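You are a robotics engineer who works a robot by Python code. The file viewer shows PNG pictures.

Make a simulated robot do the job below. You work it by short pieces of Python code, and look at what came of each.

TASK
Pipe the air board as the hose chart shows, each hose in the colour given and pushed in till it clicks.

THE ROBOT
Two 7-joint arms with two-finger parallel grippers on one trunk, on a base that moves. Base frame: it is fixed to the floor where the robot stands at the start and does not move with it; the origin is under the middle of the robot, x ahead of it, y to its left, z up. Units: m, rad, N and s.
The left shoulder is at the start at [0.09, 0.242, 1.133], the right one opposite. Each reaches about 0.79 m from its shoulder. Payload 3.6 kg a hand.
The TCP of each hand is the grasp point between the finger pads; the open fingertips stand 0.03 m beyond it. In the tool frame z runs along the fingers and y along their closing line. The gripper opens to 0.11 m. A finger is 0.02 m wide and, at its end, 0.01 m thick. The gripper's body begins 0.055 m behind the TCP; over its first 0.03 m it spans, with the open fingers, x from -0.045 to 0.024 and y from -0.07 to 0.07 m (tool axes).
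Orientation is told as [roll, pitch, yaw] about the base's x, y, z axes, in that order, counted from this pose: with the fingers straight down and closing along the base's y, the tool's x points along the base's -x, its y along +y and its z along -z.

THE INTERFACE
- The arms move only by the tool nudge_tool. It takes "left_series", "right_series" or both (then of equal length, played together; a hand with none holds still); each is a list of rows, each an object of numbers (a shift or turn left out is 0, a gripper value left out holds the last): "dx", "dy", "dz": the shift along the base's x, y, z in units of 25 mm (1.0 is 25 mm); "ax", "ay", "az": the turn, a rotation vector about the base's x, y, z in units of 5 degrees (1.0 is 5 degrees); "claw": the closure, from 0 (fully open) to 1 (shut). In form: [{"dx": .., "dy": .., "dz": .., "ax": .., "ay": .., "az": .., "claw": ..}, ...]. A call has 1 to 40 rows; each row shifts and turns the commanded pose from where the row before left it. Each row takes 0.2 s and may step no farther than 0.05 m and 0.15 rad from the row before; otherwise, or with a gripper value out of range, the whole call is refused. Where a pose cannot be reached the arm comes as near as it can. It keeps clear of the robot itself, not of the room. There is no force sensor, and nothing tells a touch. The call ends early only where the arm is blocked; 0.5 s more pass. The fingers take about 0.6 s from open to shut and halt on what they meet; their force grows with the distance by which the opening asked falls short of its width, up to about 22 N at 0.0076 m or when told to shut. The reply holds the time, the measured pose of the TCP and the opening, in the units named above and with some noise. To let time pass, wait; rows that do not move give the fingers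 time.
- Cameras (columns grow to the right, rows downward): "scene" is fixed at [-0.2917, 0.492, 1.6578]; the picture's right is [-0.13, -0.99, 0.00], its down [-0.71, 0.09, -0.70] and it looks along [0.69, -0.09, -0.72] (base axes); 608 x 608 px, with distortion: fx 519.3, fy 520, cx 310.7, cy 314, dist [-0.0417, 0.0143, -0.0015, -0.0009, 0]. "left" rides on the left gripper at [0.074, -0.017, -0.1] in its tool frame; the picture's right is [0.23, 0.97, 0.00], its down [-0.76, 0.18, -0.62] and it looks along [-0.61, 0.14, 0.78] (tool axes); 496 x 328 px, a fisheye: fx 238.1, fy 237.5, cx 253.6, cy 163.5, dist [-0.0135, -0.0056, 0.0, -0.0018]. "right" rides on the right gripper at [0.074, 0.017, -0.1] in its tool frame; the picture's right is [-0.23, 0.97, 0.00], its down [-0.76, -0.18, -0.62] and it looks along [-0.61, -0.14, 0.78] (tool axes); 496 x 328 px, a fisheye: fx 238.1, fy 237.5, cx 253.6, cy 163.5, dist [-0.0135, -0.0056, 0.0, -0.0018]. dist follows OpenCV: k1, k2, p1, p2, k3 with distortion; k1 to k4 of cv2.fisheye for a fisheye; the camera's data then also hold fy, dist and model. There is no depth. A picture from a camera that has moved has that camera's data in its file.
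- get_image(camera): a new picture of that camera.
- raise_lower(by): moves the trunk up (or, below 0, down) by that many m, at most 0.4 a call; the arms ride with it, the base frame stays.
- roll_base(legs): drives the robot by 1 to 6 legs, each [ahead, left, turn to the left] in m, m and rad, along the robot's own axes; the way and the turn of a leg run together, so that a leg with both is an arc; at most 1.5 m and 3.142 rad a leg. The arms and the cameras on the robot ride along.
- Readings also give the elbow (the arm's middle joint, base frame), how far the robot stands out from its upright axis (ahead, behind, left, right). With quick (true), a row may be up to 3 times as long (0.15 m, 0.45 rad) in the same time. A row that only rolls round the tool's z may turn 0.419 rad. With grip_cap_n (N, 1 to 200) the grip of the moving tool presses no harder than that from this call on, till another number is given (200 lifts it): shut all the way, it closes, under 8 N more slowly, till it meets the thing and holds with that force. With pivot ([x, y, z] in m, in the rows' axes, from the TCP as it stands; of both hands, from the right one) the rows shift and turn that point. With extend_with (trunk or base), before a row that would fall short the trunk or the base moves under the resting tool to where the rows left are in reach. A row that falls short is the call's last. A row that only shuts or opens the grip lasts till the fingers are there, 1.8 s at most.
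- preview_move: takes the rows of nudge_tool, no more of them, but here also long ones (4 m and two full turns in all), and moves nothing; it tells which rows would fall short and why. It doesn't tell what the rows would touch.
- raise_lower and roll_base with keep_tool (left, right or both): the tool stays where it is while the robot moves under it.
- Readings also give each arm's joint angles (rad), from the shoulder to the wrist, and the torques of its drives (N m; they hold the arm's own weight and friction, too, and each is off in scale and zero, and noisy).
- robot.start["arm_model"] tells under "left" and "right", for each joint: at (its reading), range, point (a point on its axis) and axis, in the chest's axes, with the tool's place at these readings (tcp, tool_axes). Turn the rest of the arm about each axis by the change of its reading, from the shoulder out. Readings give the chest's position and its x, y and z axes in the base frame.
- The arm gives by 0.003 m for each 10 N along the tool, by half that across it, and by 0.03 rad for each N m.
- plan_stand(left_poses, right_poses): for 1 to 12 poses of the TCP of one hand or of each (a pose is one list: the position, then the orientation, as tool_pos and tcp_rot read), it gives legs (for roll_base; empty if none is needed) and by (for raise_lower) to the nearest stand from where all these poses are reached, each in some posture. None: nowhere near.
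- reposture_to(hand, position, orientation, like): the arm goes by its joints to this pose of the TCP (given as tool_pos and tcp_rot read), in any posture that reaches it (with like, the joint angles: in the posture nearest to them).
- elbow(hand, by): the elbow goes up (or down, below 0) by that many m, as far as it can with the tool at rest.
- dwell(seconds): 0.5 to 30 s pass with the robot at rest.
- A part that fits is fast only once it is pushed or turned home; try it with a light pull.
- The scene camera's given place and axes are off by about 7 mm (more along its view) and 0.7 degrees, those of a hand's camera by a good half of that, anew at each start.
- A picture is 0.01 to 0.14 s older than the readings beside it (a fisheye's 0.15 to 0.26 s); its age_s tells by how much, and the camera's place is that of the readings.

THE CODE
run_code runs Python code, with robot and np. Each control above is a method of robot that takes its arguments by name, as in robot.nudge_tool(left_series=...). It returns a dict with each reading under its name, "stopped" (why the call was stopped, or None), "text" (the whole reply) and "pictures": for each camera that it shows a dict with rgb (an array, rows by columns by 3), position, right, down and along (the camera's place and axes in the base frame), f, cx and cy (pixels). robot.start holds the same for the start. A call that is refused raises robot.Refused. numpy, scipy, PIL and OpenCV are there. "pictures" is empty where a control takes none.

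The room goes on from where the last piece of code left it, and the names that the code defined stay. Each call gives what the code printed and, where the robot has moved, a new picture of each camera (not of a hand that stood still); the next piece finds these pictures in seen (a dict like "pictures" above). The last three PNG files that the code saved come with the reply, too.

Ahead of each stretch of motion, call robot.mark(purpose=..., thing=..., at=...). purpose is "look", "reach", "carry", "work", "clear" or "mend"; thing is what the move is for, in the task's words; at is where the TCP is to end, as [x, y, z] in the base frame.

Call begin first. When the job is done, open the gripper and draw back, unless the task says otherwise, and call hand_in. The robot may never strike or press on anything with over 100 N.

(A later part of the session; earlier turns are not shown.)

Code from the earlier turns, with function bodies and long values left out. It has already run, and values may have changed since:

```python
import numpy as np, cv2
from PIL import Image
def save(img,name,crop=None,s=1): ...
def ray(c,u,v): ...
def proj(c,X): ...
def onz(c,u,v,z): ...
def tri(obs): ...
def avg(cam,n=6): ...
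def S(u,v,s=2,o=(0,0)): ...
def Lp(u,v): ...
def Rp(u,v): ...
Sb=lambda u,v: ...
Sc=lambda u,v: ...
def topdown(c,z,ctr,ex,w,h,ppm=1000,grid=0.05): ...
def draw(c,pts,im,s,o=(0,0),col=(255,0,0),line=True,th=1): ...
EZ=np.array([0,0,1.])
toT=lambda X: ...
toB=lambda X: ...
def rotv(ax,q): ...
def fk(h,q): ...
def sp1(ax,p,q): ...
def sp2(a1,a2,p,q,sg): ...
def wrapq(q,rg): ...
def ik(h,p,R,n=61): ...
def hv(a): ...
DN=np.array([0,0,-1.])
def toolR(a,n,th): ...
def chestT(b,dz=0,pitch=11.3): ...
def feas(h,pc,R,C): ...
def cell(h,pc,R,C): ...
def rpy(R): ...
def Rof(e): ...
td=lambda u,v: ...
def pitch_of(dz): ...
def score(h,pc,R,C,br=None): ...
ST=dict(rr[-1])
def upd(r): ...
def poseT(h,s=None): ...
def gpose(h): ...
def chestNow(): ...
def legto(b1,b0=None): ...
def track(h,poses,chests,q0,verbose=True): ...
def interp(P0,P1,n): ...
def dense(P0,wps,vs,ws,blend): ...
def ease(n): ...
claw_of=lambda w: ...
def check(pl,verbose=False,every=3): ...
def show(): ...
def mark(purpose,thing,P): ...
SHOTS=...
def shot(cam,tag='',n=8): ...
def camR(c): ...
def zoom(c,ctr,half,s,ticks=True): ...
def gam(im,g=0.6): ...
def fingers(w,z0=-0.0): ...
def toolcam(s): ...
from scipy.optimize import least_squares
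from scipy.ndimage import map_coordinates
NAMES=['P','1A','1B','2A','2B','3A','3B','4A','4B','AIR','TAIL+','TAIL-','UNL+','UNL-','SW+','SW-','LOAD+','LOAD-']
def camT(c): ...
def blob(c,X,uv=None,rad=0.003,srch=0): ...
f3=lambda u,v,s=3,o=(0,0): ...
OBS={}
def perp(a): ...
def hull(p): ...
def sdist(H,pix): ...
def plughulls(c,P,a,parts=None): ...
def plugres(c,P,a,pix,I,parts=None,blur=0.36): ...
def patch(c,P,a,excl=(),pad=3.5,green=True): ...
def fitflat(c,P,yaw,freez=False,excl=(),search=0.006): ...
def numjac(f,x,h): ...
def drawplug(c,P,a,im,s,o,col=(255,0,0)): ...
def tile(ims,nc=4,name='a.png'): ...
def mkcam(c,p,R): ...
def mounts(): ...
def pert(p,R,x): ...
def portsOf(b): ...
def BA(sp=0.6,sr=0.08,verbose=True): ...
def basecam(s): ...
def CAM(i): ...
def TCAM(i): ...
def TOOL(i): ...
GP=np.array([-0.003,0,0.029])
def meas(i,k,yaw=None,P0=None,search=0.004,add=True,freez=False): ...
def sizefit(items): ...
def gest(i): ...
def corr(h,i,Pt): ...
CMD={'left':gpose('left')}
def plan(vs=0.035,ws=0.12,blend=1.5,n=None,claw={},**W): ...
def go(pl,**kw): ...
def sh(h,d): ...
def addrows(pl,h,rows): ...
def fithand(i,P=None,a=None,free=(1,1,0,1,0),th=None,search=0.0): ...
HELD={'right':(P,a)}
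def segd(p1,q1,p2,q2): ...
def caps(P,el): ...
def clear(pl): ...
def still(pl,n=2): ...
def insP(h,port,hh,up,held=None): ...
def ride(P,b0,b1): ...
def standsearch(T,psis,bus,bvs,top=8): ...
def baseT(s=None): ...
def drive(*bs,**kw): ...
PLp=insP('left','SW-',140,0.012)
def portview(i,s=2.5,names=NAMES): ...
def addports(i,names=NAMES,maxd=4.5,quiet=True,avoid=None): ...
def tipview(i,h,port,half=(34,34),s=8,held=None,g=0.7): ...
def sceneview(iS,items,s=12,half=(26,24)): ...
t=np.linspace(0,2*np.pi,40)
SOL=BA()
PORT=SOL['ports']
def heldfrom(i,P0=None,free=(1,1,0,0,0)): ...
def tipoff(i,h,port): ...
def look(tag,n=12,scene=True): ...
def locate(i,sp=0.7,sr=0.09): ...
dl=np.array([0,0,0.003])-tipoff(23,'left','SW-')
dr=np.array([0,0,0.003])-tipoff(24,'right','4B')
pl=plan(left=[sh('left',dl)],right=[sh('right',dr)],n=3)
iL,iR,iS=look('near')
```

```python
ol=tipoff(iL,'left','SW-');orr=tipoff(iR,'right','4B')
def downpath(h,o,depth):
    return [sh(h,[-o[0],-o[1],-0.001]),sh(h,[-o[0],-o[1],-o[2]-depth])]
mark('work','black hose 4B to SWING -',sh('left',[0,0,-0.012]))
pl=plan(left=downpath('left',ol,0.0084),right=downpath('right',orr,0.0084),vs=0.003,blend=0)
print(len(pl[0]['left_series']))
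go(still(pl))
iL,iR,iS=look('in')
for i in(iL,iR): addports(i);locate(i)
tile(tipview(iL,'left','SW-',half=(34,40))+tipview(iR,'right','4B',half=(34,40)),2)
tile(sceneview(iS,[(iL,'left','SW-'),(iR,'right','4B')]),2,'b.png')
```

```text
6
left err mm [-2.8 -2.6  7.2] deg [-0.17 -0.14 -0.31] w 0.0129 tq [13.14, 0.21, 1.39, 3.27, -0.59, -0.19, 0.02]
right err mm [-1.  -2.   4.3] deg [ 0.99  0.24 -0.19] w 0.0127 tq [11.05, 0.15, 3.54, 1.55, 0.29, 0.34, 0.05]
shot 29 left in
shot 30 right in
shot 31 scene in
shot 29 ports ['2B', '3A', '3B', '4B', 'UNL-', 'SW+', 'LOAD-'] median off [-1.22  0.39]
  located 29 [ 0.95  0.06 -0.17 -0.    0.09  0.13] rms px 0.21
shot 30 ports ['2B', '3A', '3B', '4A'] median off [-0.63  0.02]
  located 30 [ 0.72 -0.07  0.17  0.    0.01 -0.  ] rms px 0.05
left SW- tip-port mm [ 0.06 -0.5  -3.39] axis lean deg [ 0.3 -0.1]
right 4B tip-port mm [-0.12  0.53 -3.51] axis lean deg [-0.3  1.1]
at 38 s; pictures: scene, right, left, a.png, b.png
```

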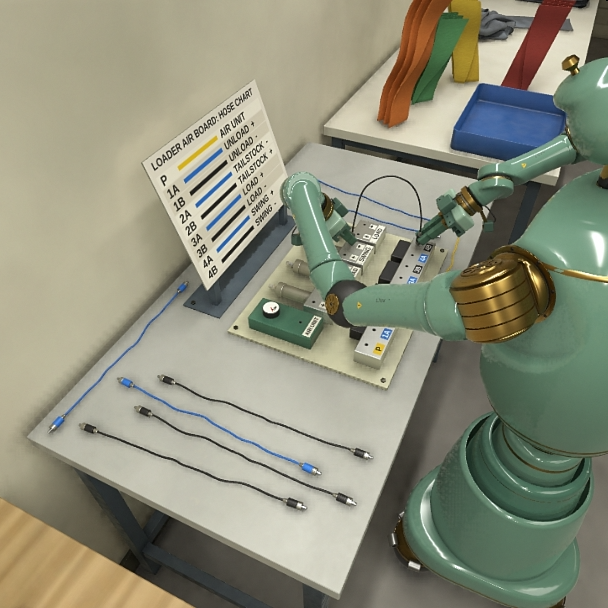

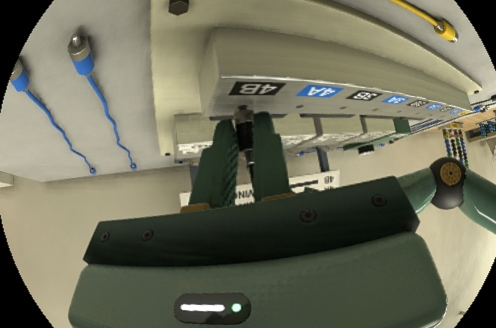

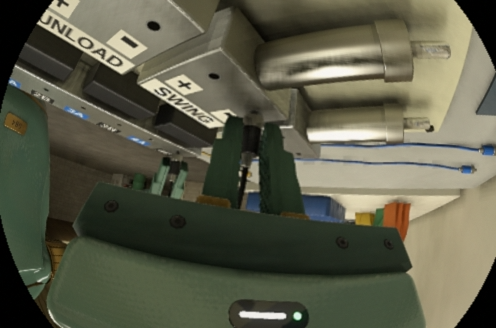

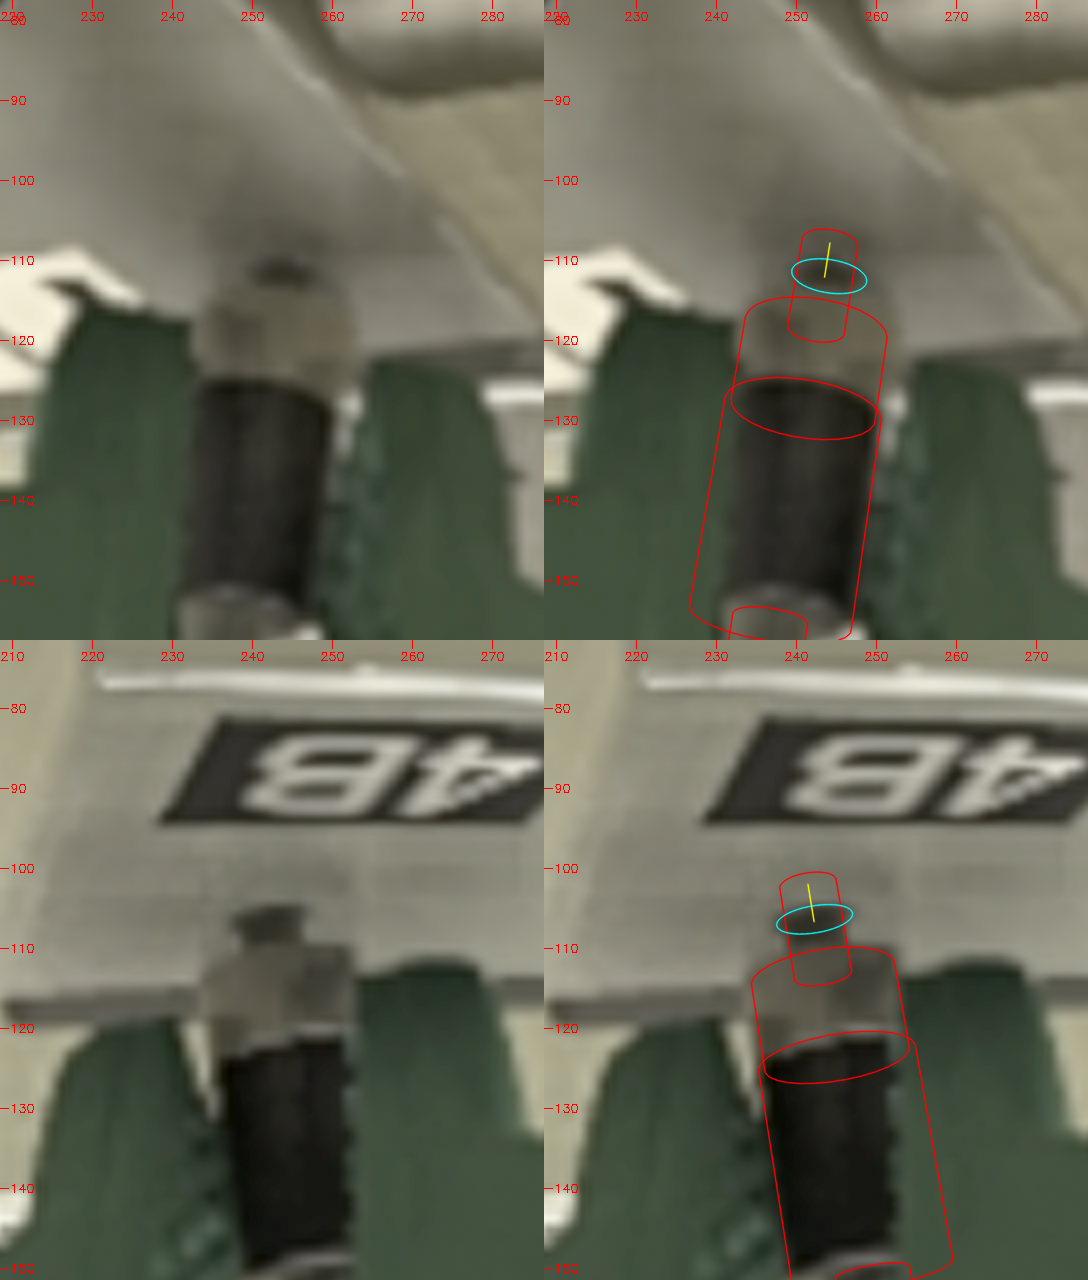

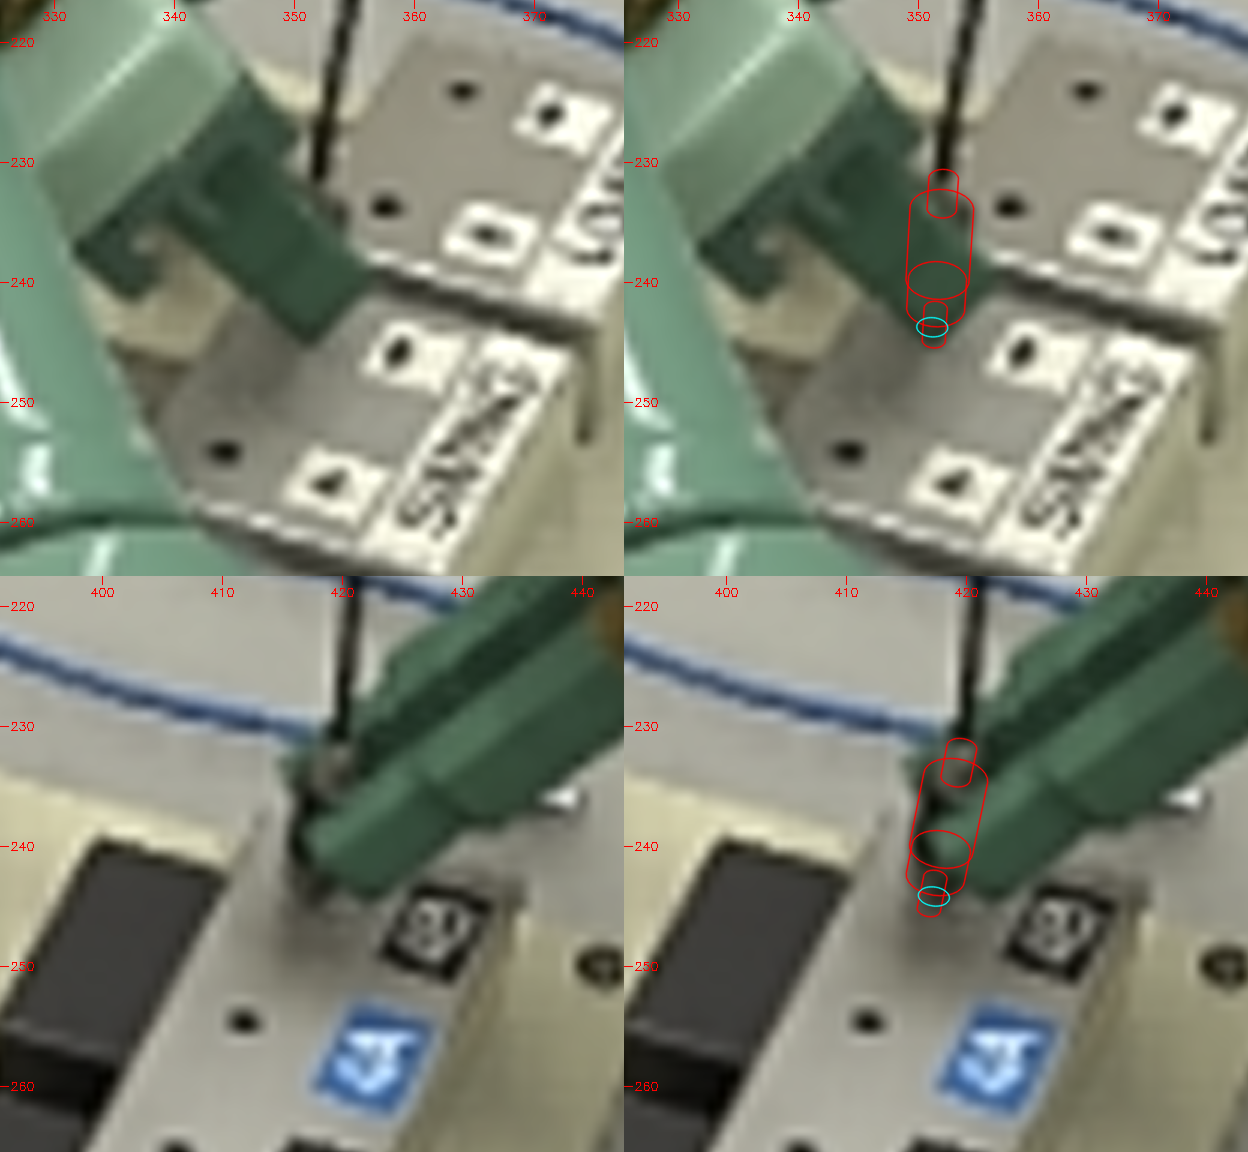

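```python
def force(h,s0,s1=None):
    s1=s1 or ST;q=np.array(s1[h+'_joint angles']);p,R,pts=fk(h,q);g=p+R@GP;J=np.zeros((3,7))
    for j in range(7):
        q2=q.copy();q2[j]+=1e-4;p2,R2,_=fk(h,q2);J[:,j]=(p2+R2@GP-g)/1e-4
    dt=np.array(s1[h+'_joint torques'])-np.array(s0[h+'_joint torques']);w=np.array([1,1,1,1,2,2,2.])
    F=np.linalg.lstsq(J.T*w[:,None],-dt*w,rcond=None)[0];return np.round(chestNow()[1]@F,1)
S_free=SHOTS[26]['st'];print(force('left',S_free),force('right',S_free))
pl=plan(left=[sh('left',[0,0,-0.005])],right=[sh('right',[0,0,-0.005])],n=3)
go(still(pl));print(force('left',S_free),force('right',S_free))
iL,iR,iS=look('press')
for i in(iL,iR): addports(i);locate(i)
tile(tipview(iL,'left','SW-',half=(34,40))+tipview(iR,'right','4B',half=(34,40)),2)
```

```text
[-2.1 -1.   9.5] [-0.5  2.9  6.1]
left err mm [-2.5 -2.2  6.1] deg [-0.07 -0.3  -0.23] w 0.0129 tq [12.41, 0.87, 1.63, 3.39, -0.64, -0.42, 0.01]
right err mm [-1.8 -3.   3.7] deg [ 1.06  0.23 -0.34] w 0.0127 tq [9.83, 0.27, 2.5, 1.4, 0.36, 0.69, 0.0]
[ 0.1 -0.1  9.3] [-0.4  3.2  8.6]
shot 32 left press
shot 33 right press
shot 34 scene press
shot 32 ports ['2B', '3A', '3B', 'UNL-', 'SW+'] median off [-0.15 -0.9 ]
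  located 32 [ 0.67  0.96 -0.24  0.01 -0.05 -0.01] rms px 0.07
shot 33 ports [] median off [0. 0.]
left SW- tip-port mm [ 0.05 -0.32 -7.87] axis lean deg [ 0.4 -0.2]
right 4B tip-port mm [-0.29 -1.05 -9.67] axis lean deg [-0.3  1.2]
at 39 s; pictures: scene, right, left, a.png
```

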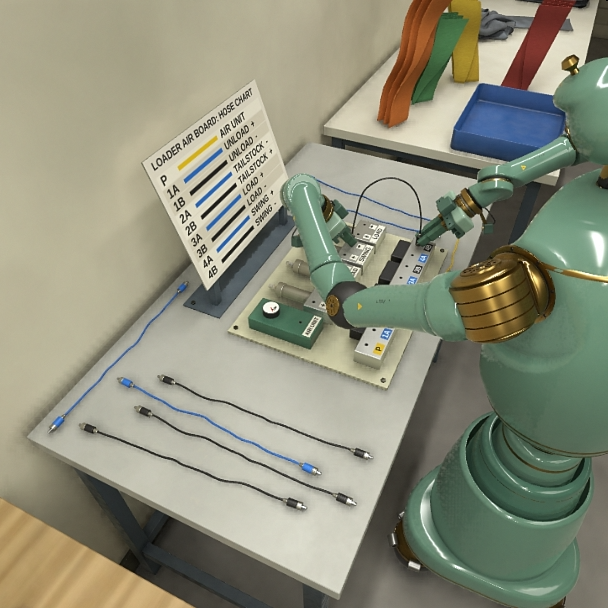

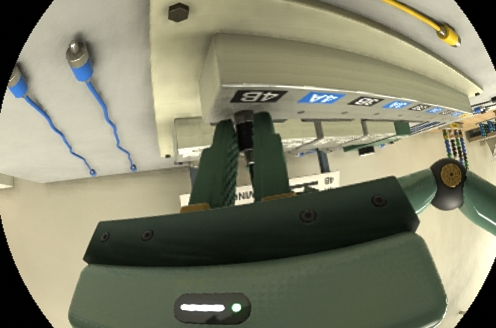

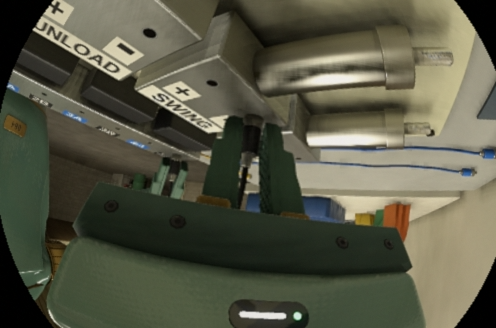

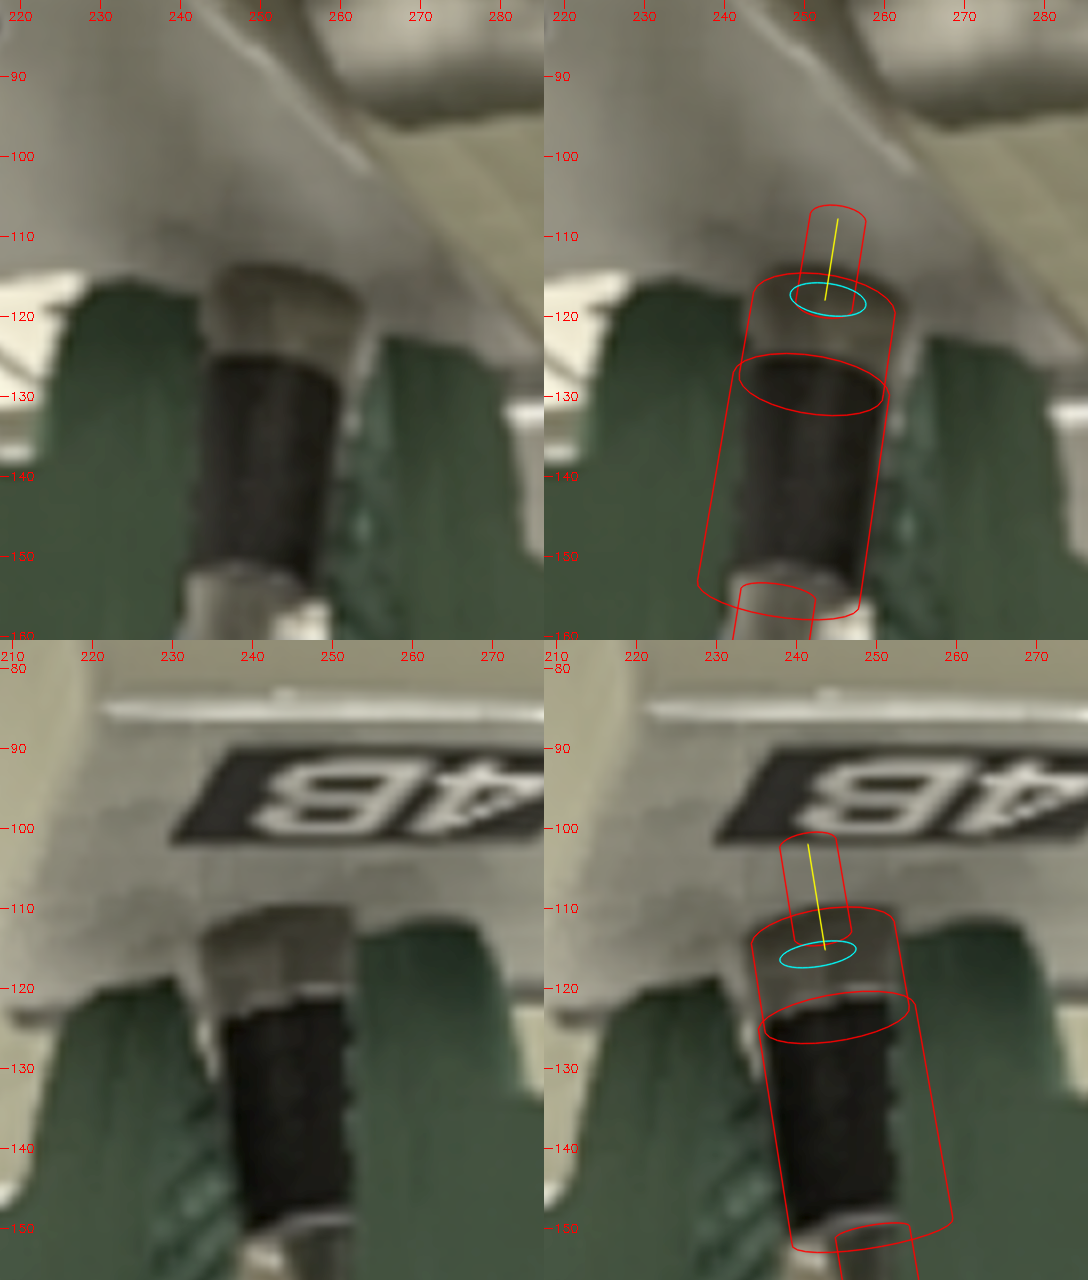

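```python
def addports(i,names=NAMES,maxd=4.5,el=0.1):
    c=CAM(i);med=np.zeros(2)
    for rep in range(2):
        out={};offs=[]
        for n in names:
            if n in USED: continue
            d=PORT[n]-c['position']
            if d@c['along']<0.02 or -d[2]/np.linalg.norm(d)<el: continue
            uv0=proj(c,PORT[n])[0]
            if SHOTS[i]['cam']!='scene' and np.hypot(uv0[0]-253.6,uv0[1]-163.5)>250: continue
            b_=blob(c,PORT[n],uv0+med,rad=0.0029)
            if b_ is None: continue
            ok=b_[2]<-7*b_[3] and b_[2]<-30 and np.linalg.norm(b_[0]-uv0)<maxd and 1.6<b_[1]<3.9
            if ok: out[n]=b_[0];offs.append(b_[0]-uv0)
        med=np.median(offs,0) if offs else np.zeros(2)
    out={n:v for (n,v),o in zip(out.items(),offs) if np.linalg.norm(o-med)<1.3}
    d=OBS.setdefault(i,{})
    for k in [k for k in d if isinstance(k,str)]: d.pop(k)
    d.update(out);print('shot',i,'ports',list(out),'median off',np.round(med,2))
USED={'SW-','4B'}
def alignplane(i0,i1,near,rad=0.075):
    """how far the hand moved between shots i0 and i1, from the texture on the blocks' top faces"""
    c0=CAM(i0);s1=SHOTS[i1];p1,R1=basecam(s1);h=s1['cam'];X0=PORT[near]
    vs=np.arange(-0.04,0.012,0.0004) if X0[1]<0.08 else np.arange(-0.052,0.012,0.0004)
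    us=np.arange(-rad,rad,0.0005);U,V=np.meshgrid(us,vs);X=X0+np.c_[U.ravel(),V.ravel(),0*U.ravel()]
    X=X[(X[:,0]>-0.07)&(X[:,0]<(0.33 if X0[1]<0.08 else 0.35))]
    def prep(c):
        g=c['rgb'].astype(float);gm=((g[...,1]>g[...,0]*1.15+2)&(g[...,1]>g[...,2]*1.1+2));gm[112:,228:272]=True;gm[200:]=True
        l=np.log(g.mean(-1)+8);return cv2.GaussianBlur(l,(0,0),0.8)-cv2.GaussianBlur(l,(0,0),3),cv2.dilate(gm.astype(np.uint8),np.ones((9,9),np.uint8))
    I0,m0=prep(c0);I1,m1=prep(s1['c']);mk=lambda x:mkcam(s1['c'],*pert(*pert(p1,R1,x),SOL['cal'][h]))
    samp=lambda I,p,o=1:map_coordinates(I,[p[:,1],p[:,0]],order=o,mode='nearest')
    q0=proj(c0,X);q1=proj(mk(np.zeros(6)),X);ins=lambda q:(np.hypot(q[:,0]-253.6,q[:,1]-163.5)<240)&(q[:,1]>4)
    m=(samp(m0,q0,0)==0)&(samp(m1,q1,0)==0)&ins(q0)&ins(q1);X=X[m];a0=samp(I0,q0[m])
    f=lambda x:np.r_[(samp(I1,proj(mk(x),X))-a0)/0.25,x/np.repeat([1.0,0.09],3)]
    o=least_squares(f,np.zeros(6),jac=lambda x:numjac(f,x,[.1,.1,.1,.03,.03,.03]),loss='soft_l1',f_scale=0.7,max_nfev=25);SOL['nz'][i1]=o.x
    print('  aligned',i1,o.x.round(2),'n',len(X),'corr %.2f'%np.corrcoef(samp(I1,proj(mk(o.x),X)),a0)[0,1])
for i in(29,32): alignplane(26,i,'SW-');print(tipoff(i,'left','SW-')*1e3)
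for i in(30,33): alignplane(27,i,'4B');print(tipoff(i,'right','4B')*1e3)
pl=plan(left=[sh('left',[0,0,-0.003])],right=[sh('right',[0,0,-0.003])],n=2)
go(still(pl));print(force('left',S_free),force('right',S_free))
iL,iR,iS=look('press2',scene=False)
alignplane(26,iL,'SW-');alignplane(27,iR,'4B')
tile(tipview(iL,'left','SW-',half=(34,40))+tipview(iR,'right','4B',half=(34,40)),2)
```

```text
aligned 29 [ 1.27 -0.05 -0.28 -0.11 -0.03  0.15] n 26728 corr 0.96
[ 0.085  -0.4782 -3.2097]
  aligned 32 [ 1.14  0.88  0.01 -0.   -0.25 -0.09] n 24394 corr 0.95
[ 0.2062 -0.5508 -7.9501]
  aligned 30 [ 0.77 -0.11  0.58  0.03  0.01  0.08] n 22678 corr 0.96
[-0.3531  0.8357 -3.6572]
  aligned 33 [-0.57  1.44  1.65 -0.02  0.01  0.18] n 19230 corr 0.97
[-0.3604  0.8777 -8.4754]
left err mm [-2.6 -2.1  8.9] deg [-0.01 -0.5  -0.15] w 0.0129 tq [9.82, 1.54, 0.27, 2.23, -1.04, -0.89, 0.0]
right err mm [-1.9 -3.1  6.5] deg [ 1.39  0.24 -0.22] w 0.0127 tq [7.8, 0.34, 0.52, 1.05, 0.53, 1.01, 0.05]
[ 1.1  1.1 13.7] [ 0.2  2.8 13.3]
shot 35 left press2
shot 36 right press2
  aligned 35 [ 0.41  0.77 -0.42  0.05 -0.16 -0.04] n 24548 corr 0.94
  aligned 36 [-0.63  0.58  1.82  0.1   0.37  0.18] n 19706 corr 0.96
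left SW- tip-port mm [ 0.07 -0.32 -8.  ] axis lean deg [ 0.5 -0.2]
right 4B tip-port mm [-0.63  1.18 -8.8 ] axis lean deg [-0.4  1.4]
at 40 s; pictures: scene, a.png
```

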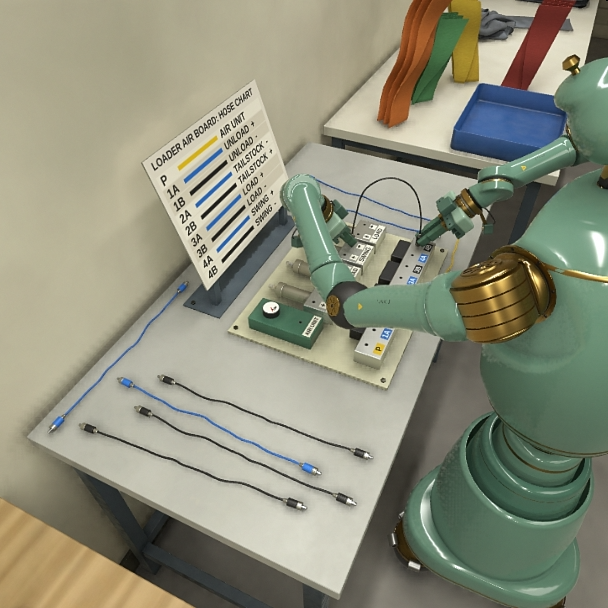

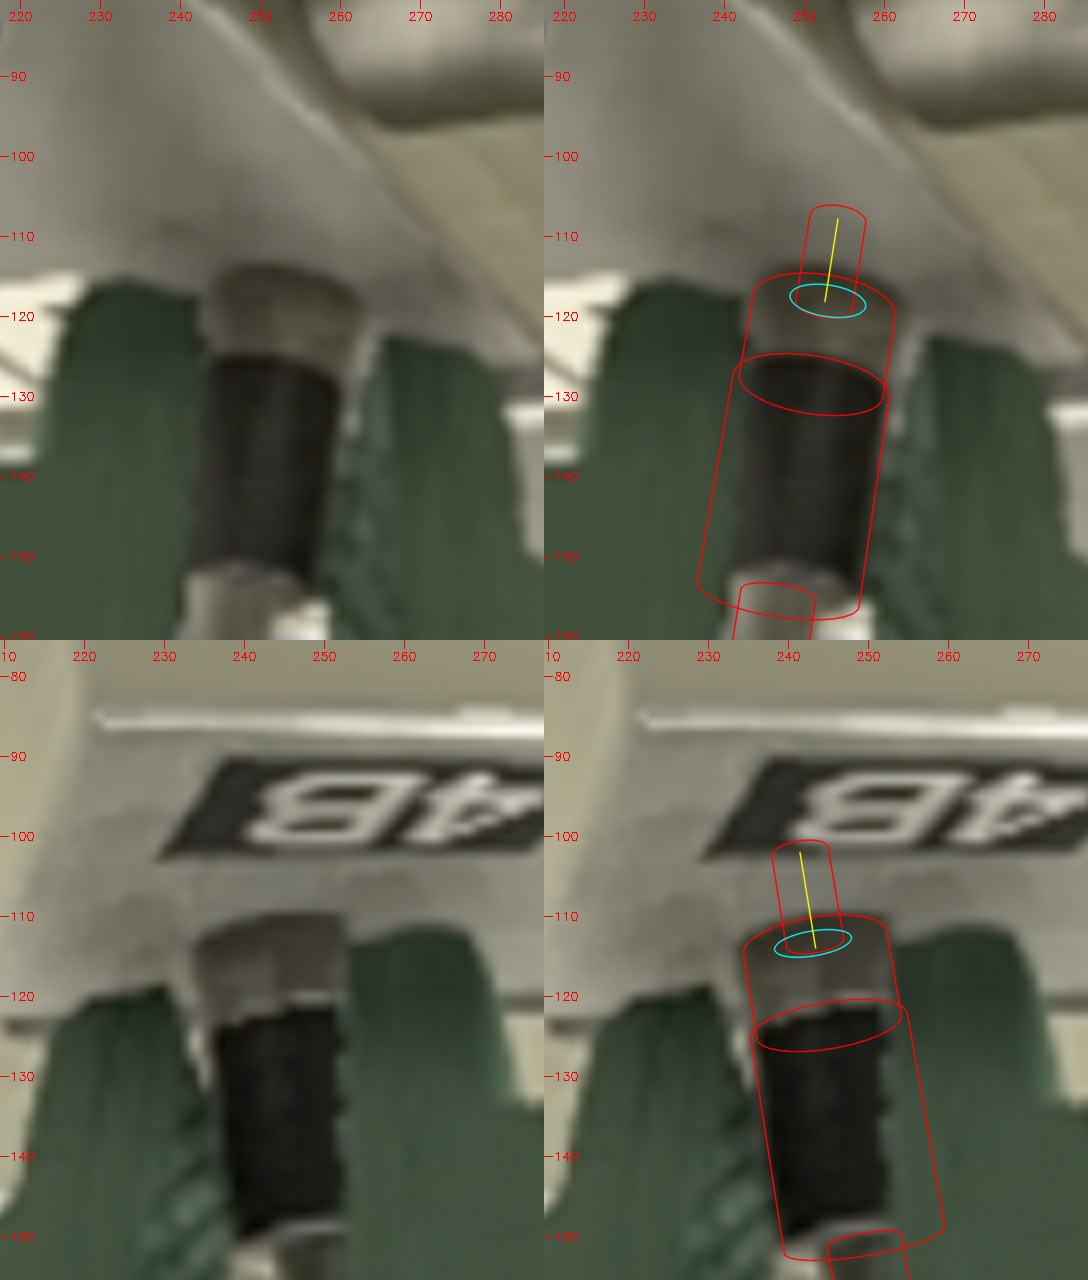

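```python
pl=plan(left=[sh('left',[0,0,0.0118])],right=[sh('right',[0,0,0.0115])],n=4)
go(still(pl));print(force('left',S_free),force('right',S_free))
iL,iR,iS=look('pull',scene=False)
alignplane(26,iL,'SW-');alignplane(27,iR,'4B')
tile(tipview(iL,'left','SW-',half=(34,40))+tipview(iR,'right','4B',half=(34,40)),2)
```

```text
left err mm [-2.4 -1.4 -1.1] deg [ 0.49  0.51 -0.07] w 0.0129 tq [21.41, -1.75, 5.08, 7.47, 2.08, 1.43, 0.02]
right err mm [-1.6 -1.2 -2.1] deg [-0.27  0.13 -0.19] w 0.0127 tq [18.69, 0.06, 11.5, 1.6, -0.95, -1.61, 0.01]
[ 0.7  2.  -9.3] [ -2.2  -0.8 -10.2]
shot 37 left pull
shot 38 right pull
  aligned 37 [ 0.64 -0.53  0.12  0.04 -0.17 -0.13] n 24960 corr 0.96
  aligned 38 [ 0.52 -0.56  1.01 -0.02  0.    0.11] n 20757 corr 0.97
left SW- tip-port mm [-0.01 -0.33 -7.95] axis lean deg [-0.5  0.2]
right 4B tip-port mm [-0.43  1.02 -8.14] axis lean deg [-0.3 -0.1]
at 41 s; pictures: scene, a.png
```

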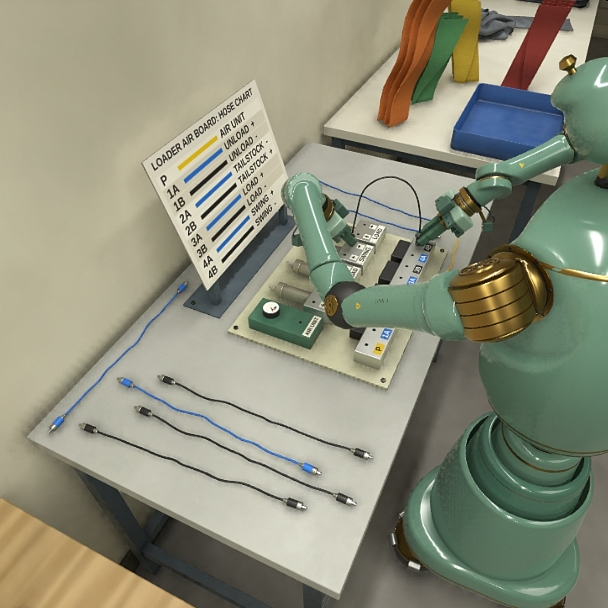

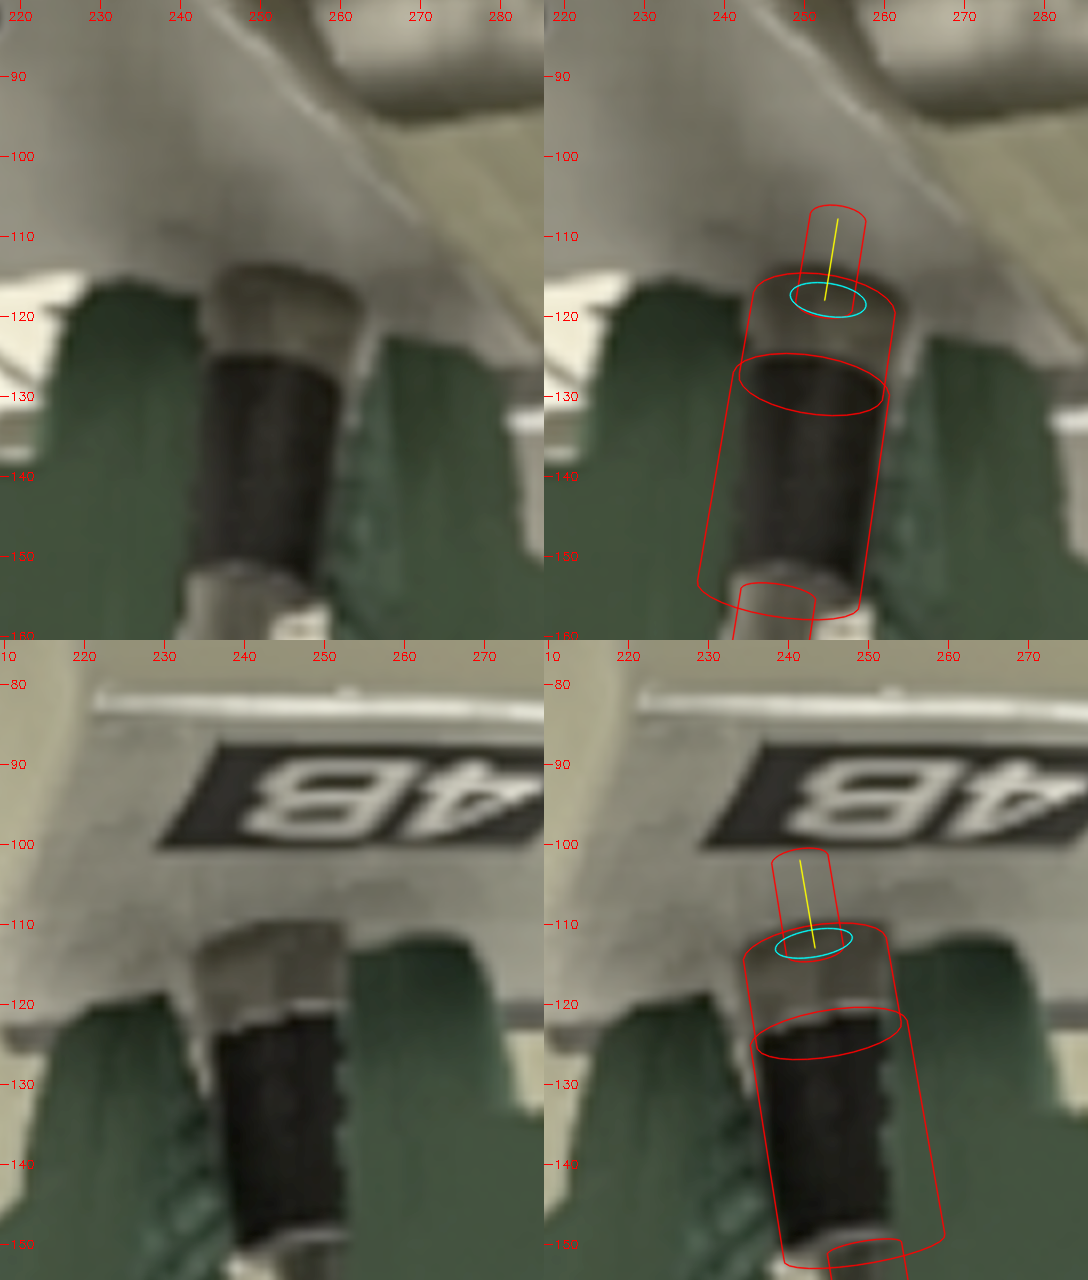

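```python
def back(h,d,dz=0): return (CMD[h][0]-CMD[h][1][:,2]*d+[0,0,dz],CMD[h][1])
mark('clear','black hose 4B to SWING -',back('left',0.05))
pl=plan(left=[sh('left',[0,0,-0.003])],right=[sh('right',[0,0,-0.003])],n=1)
for h in('left','right'): addrows(pl,h,[dict(claw=claw_of(0.028))])
go(pl)
pl=plan(left=[back('left',0.05)],right=[back('right',0.05)],vs=0.02);check(pl)
go(still(pl));show()
iL,iR,iS=look('released')
def arch(n0,n1,A=None,B=None,L=0.376,n=25):
    A=PORT[n0]+[0,0,0.033] if A is None else A;B=PORT[n1]+[0,0,0.033] if B is None else B
    s=np.linspace(0,1,200)[:,None];lo,hi=0,0.5
    for _ in range(25):
        k=(lo+hi)/2;X=(1-s)**3*A+3*(1-s)**2*s*(A+EZ*k)+3*(1-s)*s*s*(B+EZ*k)+s**3*B
        ln=np.r_[0,np.cumsum(np.linalg.norm(np.diff(X,axis=0),axis=1))]
        if ln[-1]>L: hi=k
        else: lo=k
    return np.c_[[np.interp(np.linspace(0,ln[-1],n),ln,X[:,i]) for i in range(3)]].T
A_=arch('4B','SW-');print(A_[:,2].max())
c=CAM(iS);im,o=zoom(c,(385,215),(75,60),7);draw(c,A_,im,7,o);Image.fromarray(im).save('a.png')
ims=[]
for i in(iL,iR):
    addports(i);locate(i);c=CAM(i);im=cv2.resize(gam(c['rgb'],.8),None,fx=2.5,fy=2.5,interpolation=cv2.INTER_CUBIC)
    for n in('SW-','4B'): drawplug(c,PORT[n]+[0,0,0.0128],DN,im,2.5,(0,0))
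    ims.append(im[:550])
tile(ims,1,'b.png')
```

```text
left err mm [-1.6 -2.6  3.3] deg [ 0.14 -0.18 -0.16] w 0.0278 tq [16.23, 0.62, 3.43, 5.36, 0.62, 0.41, 0.03]
right err mm [-1.3 -1.3  1.5] deg [ 0.1   0.29 -0.28] w 0.0276 tq [13.24, 0.45, 7.04, 2.46, -0.25, -0.46, 0.13]
left rows 4 bad [] min margin 0.52 max d 0.531 end q [ 1.12  0.25 -0.38  1.18  2.06 -2.34 -0.36] elbow [-0.07  0.06  0.97]
right rows 4 bad [] min margin 0.28 max d 0.344 end q [ 1.92  0.88 -2.05  2.22 -2.29  0.6  -2.71] elbow [ 0.58 -0.36  1.15]
preview: every row is in reach
left err mm [-2.3 -0.1  1.5] deg [ 0.15 -0.11 -0.2 ] w 0.0278 tq [17.52, 0.92, 3.69, 4.9, 0.66, 0.48, 0.0]
right err mm [-2.7 -2.2 -1. ] deg [-0.02  0.27 -0.24] w 0.0276 tq [13.35, -0.76, 6.61, 1.47, -0.12, -0.63, -0.03]
left G [0.2207 0.1742 0.8974] z [ 0.472 -0.395 -0.788] x [-0.601  0.51  -0.615] w 0.0278 q [ 1.12  0.27 -0.4   1.2   2.08 -2.33 -0.36] el [-0.07  0.06  0.97]
right G [ 0.3271 -0.0262  0.8944] z [-0.348  0.603 -0.718] x [ 0.354 -0.625 -0.696] w 0.0276 q [ 1.69  0.94 -1.78  2.23 -2.31  0.76 -2.87] el [ 0.59 -0.38  1.11]
base [ 0.0271 -0.4024 60.0463] chest [ 0.062 -0.335  1.136] t 43.5
shot 39 left released
shot 40 right released
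shot 41 scene released
1.028342123690115
shot 39 ports ['2A', '2B', '3A', '3B', '4A', 'UNL-', 'SW+', 'LOAD+'] median off [-0.1  -0.33]
  located 39 [-0.54  0.28  0.69  0.01  0.04  0.04] rms px 0.15
shot 40 ports ['1A', '1B', '2A', '2B', '3A', '3B', '4A'] median off [ 0.51 -0.27]
  located 40 [ 0.02 -0.06  0.81 -0.02 -0.05  0.01] rms px 0.19
at 44 s; pictures: scene, right, left, a.png, b.png
```

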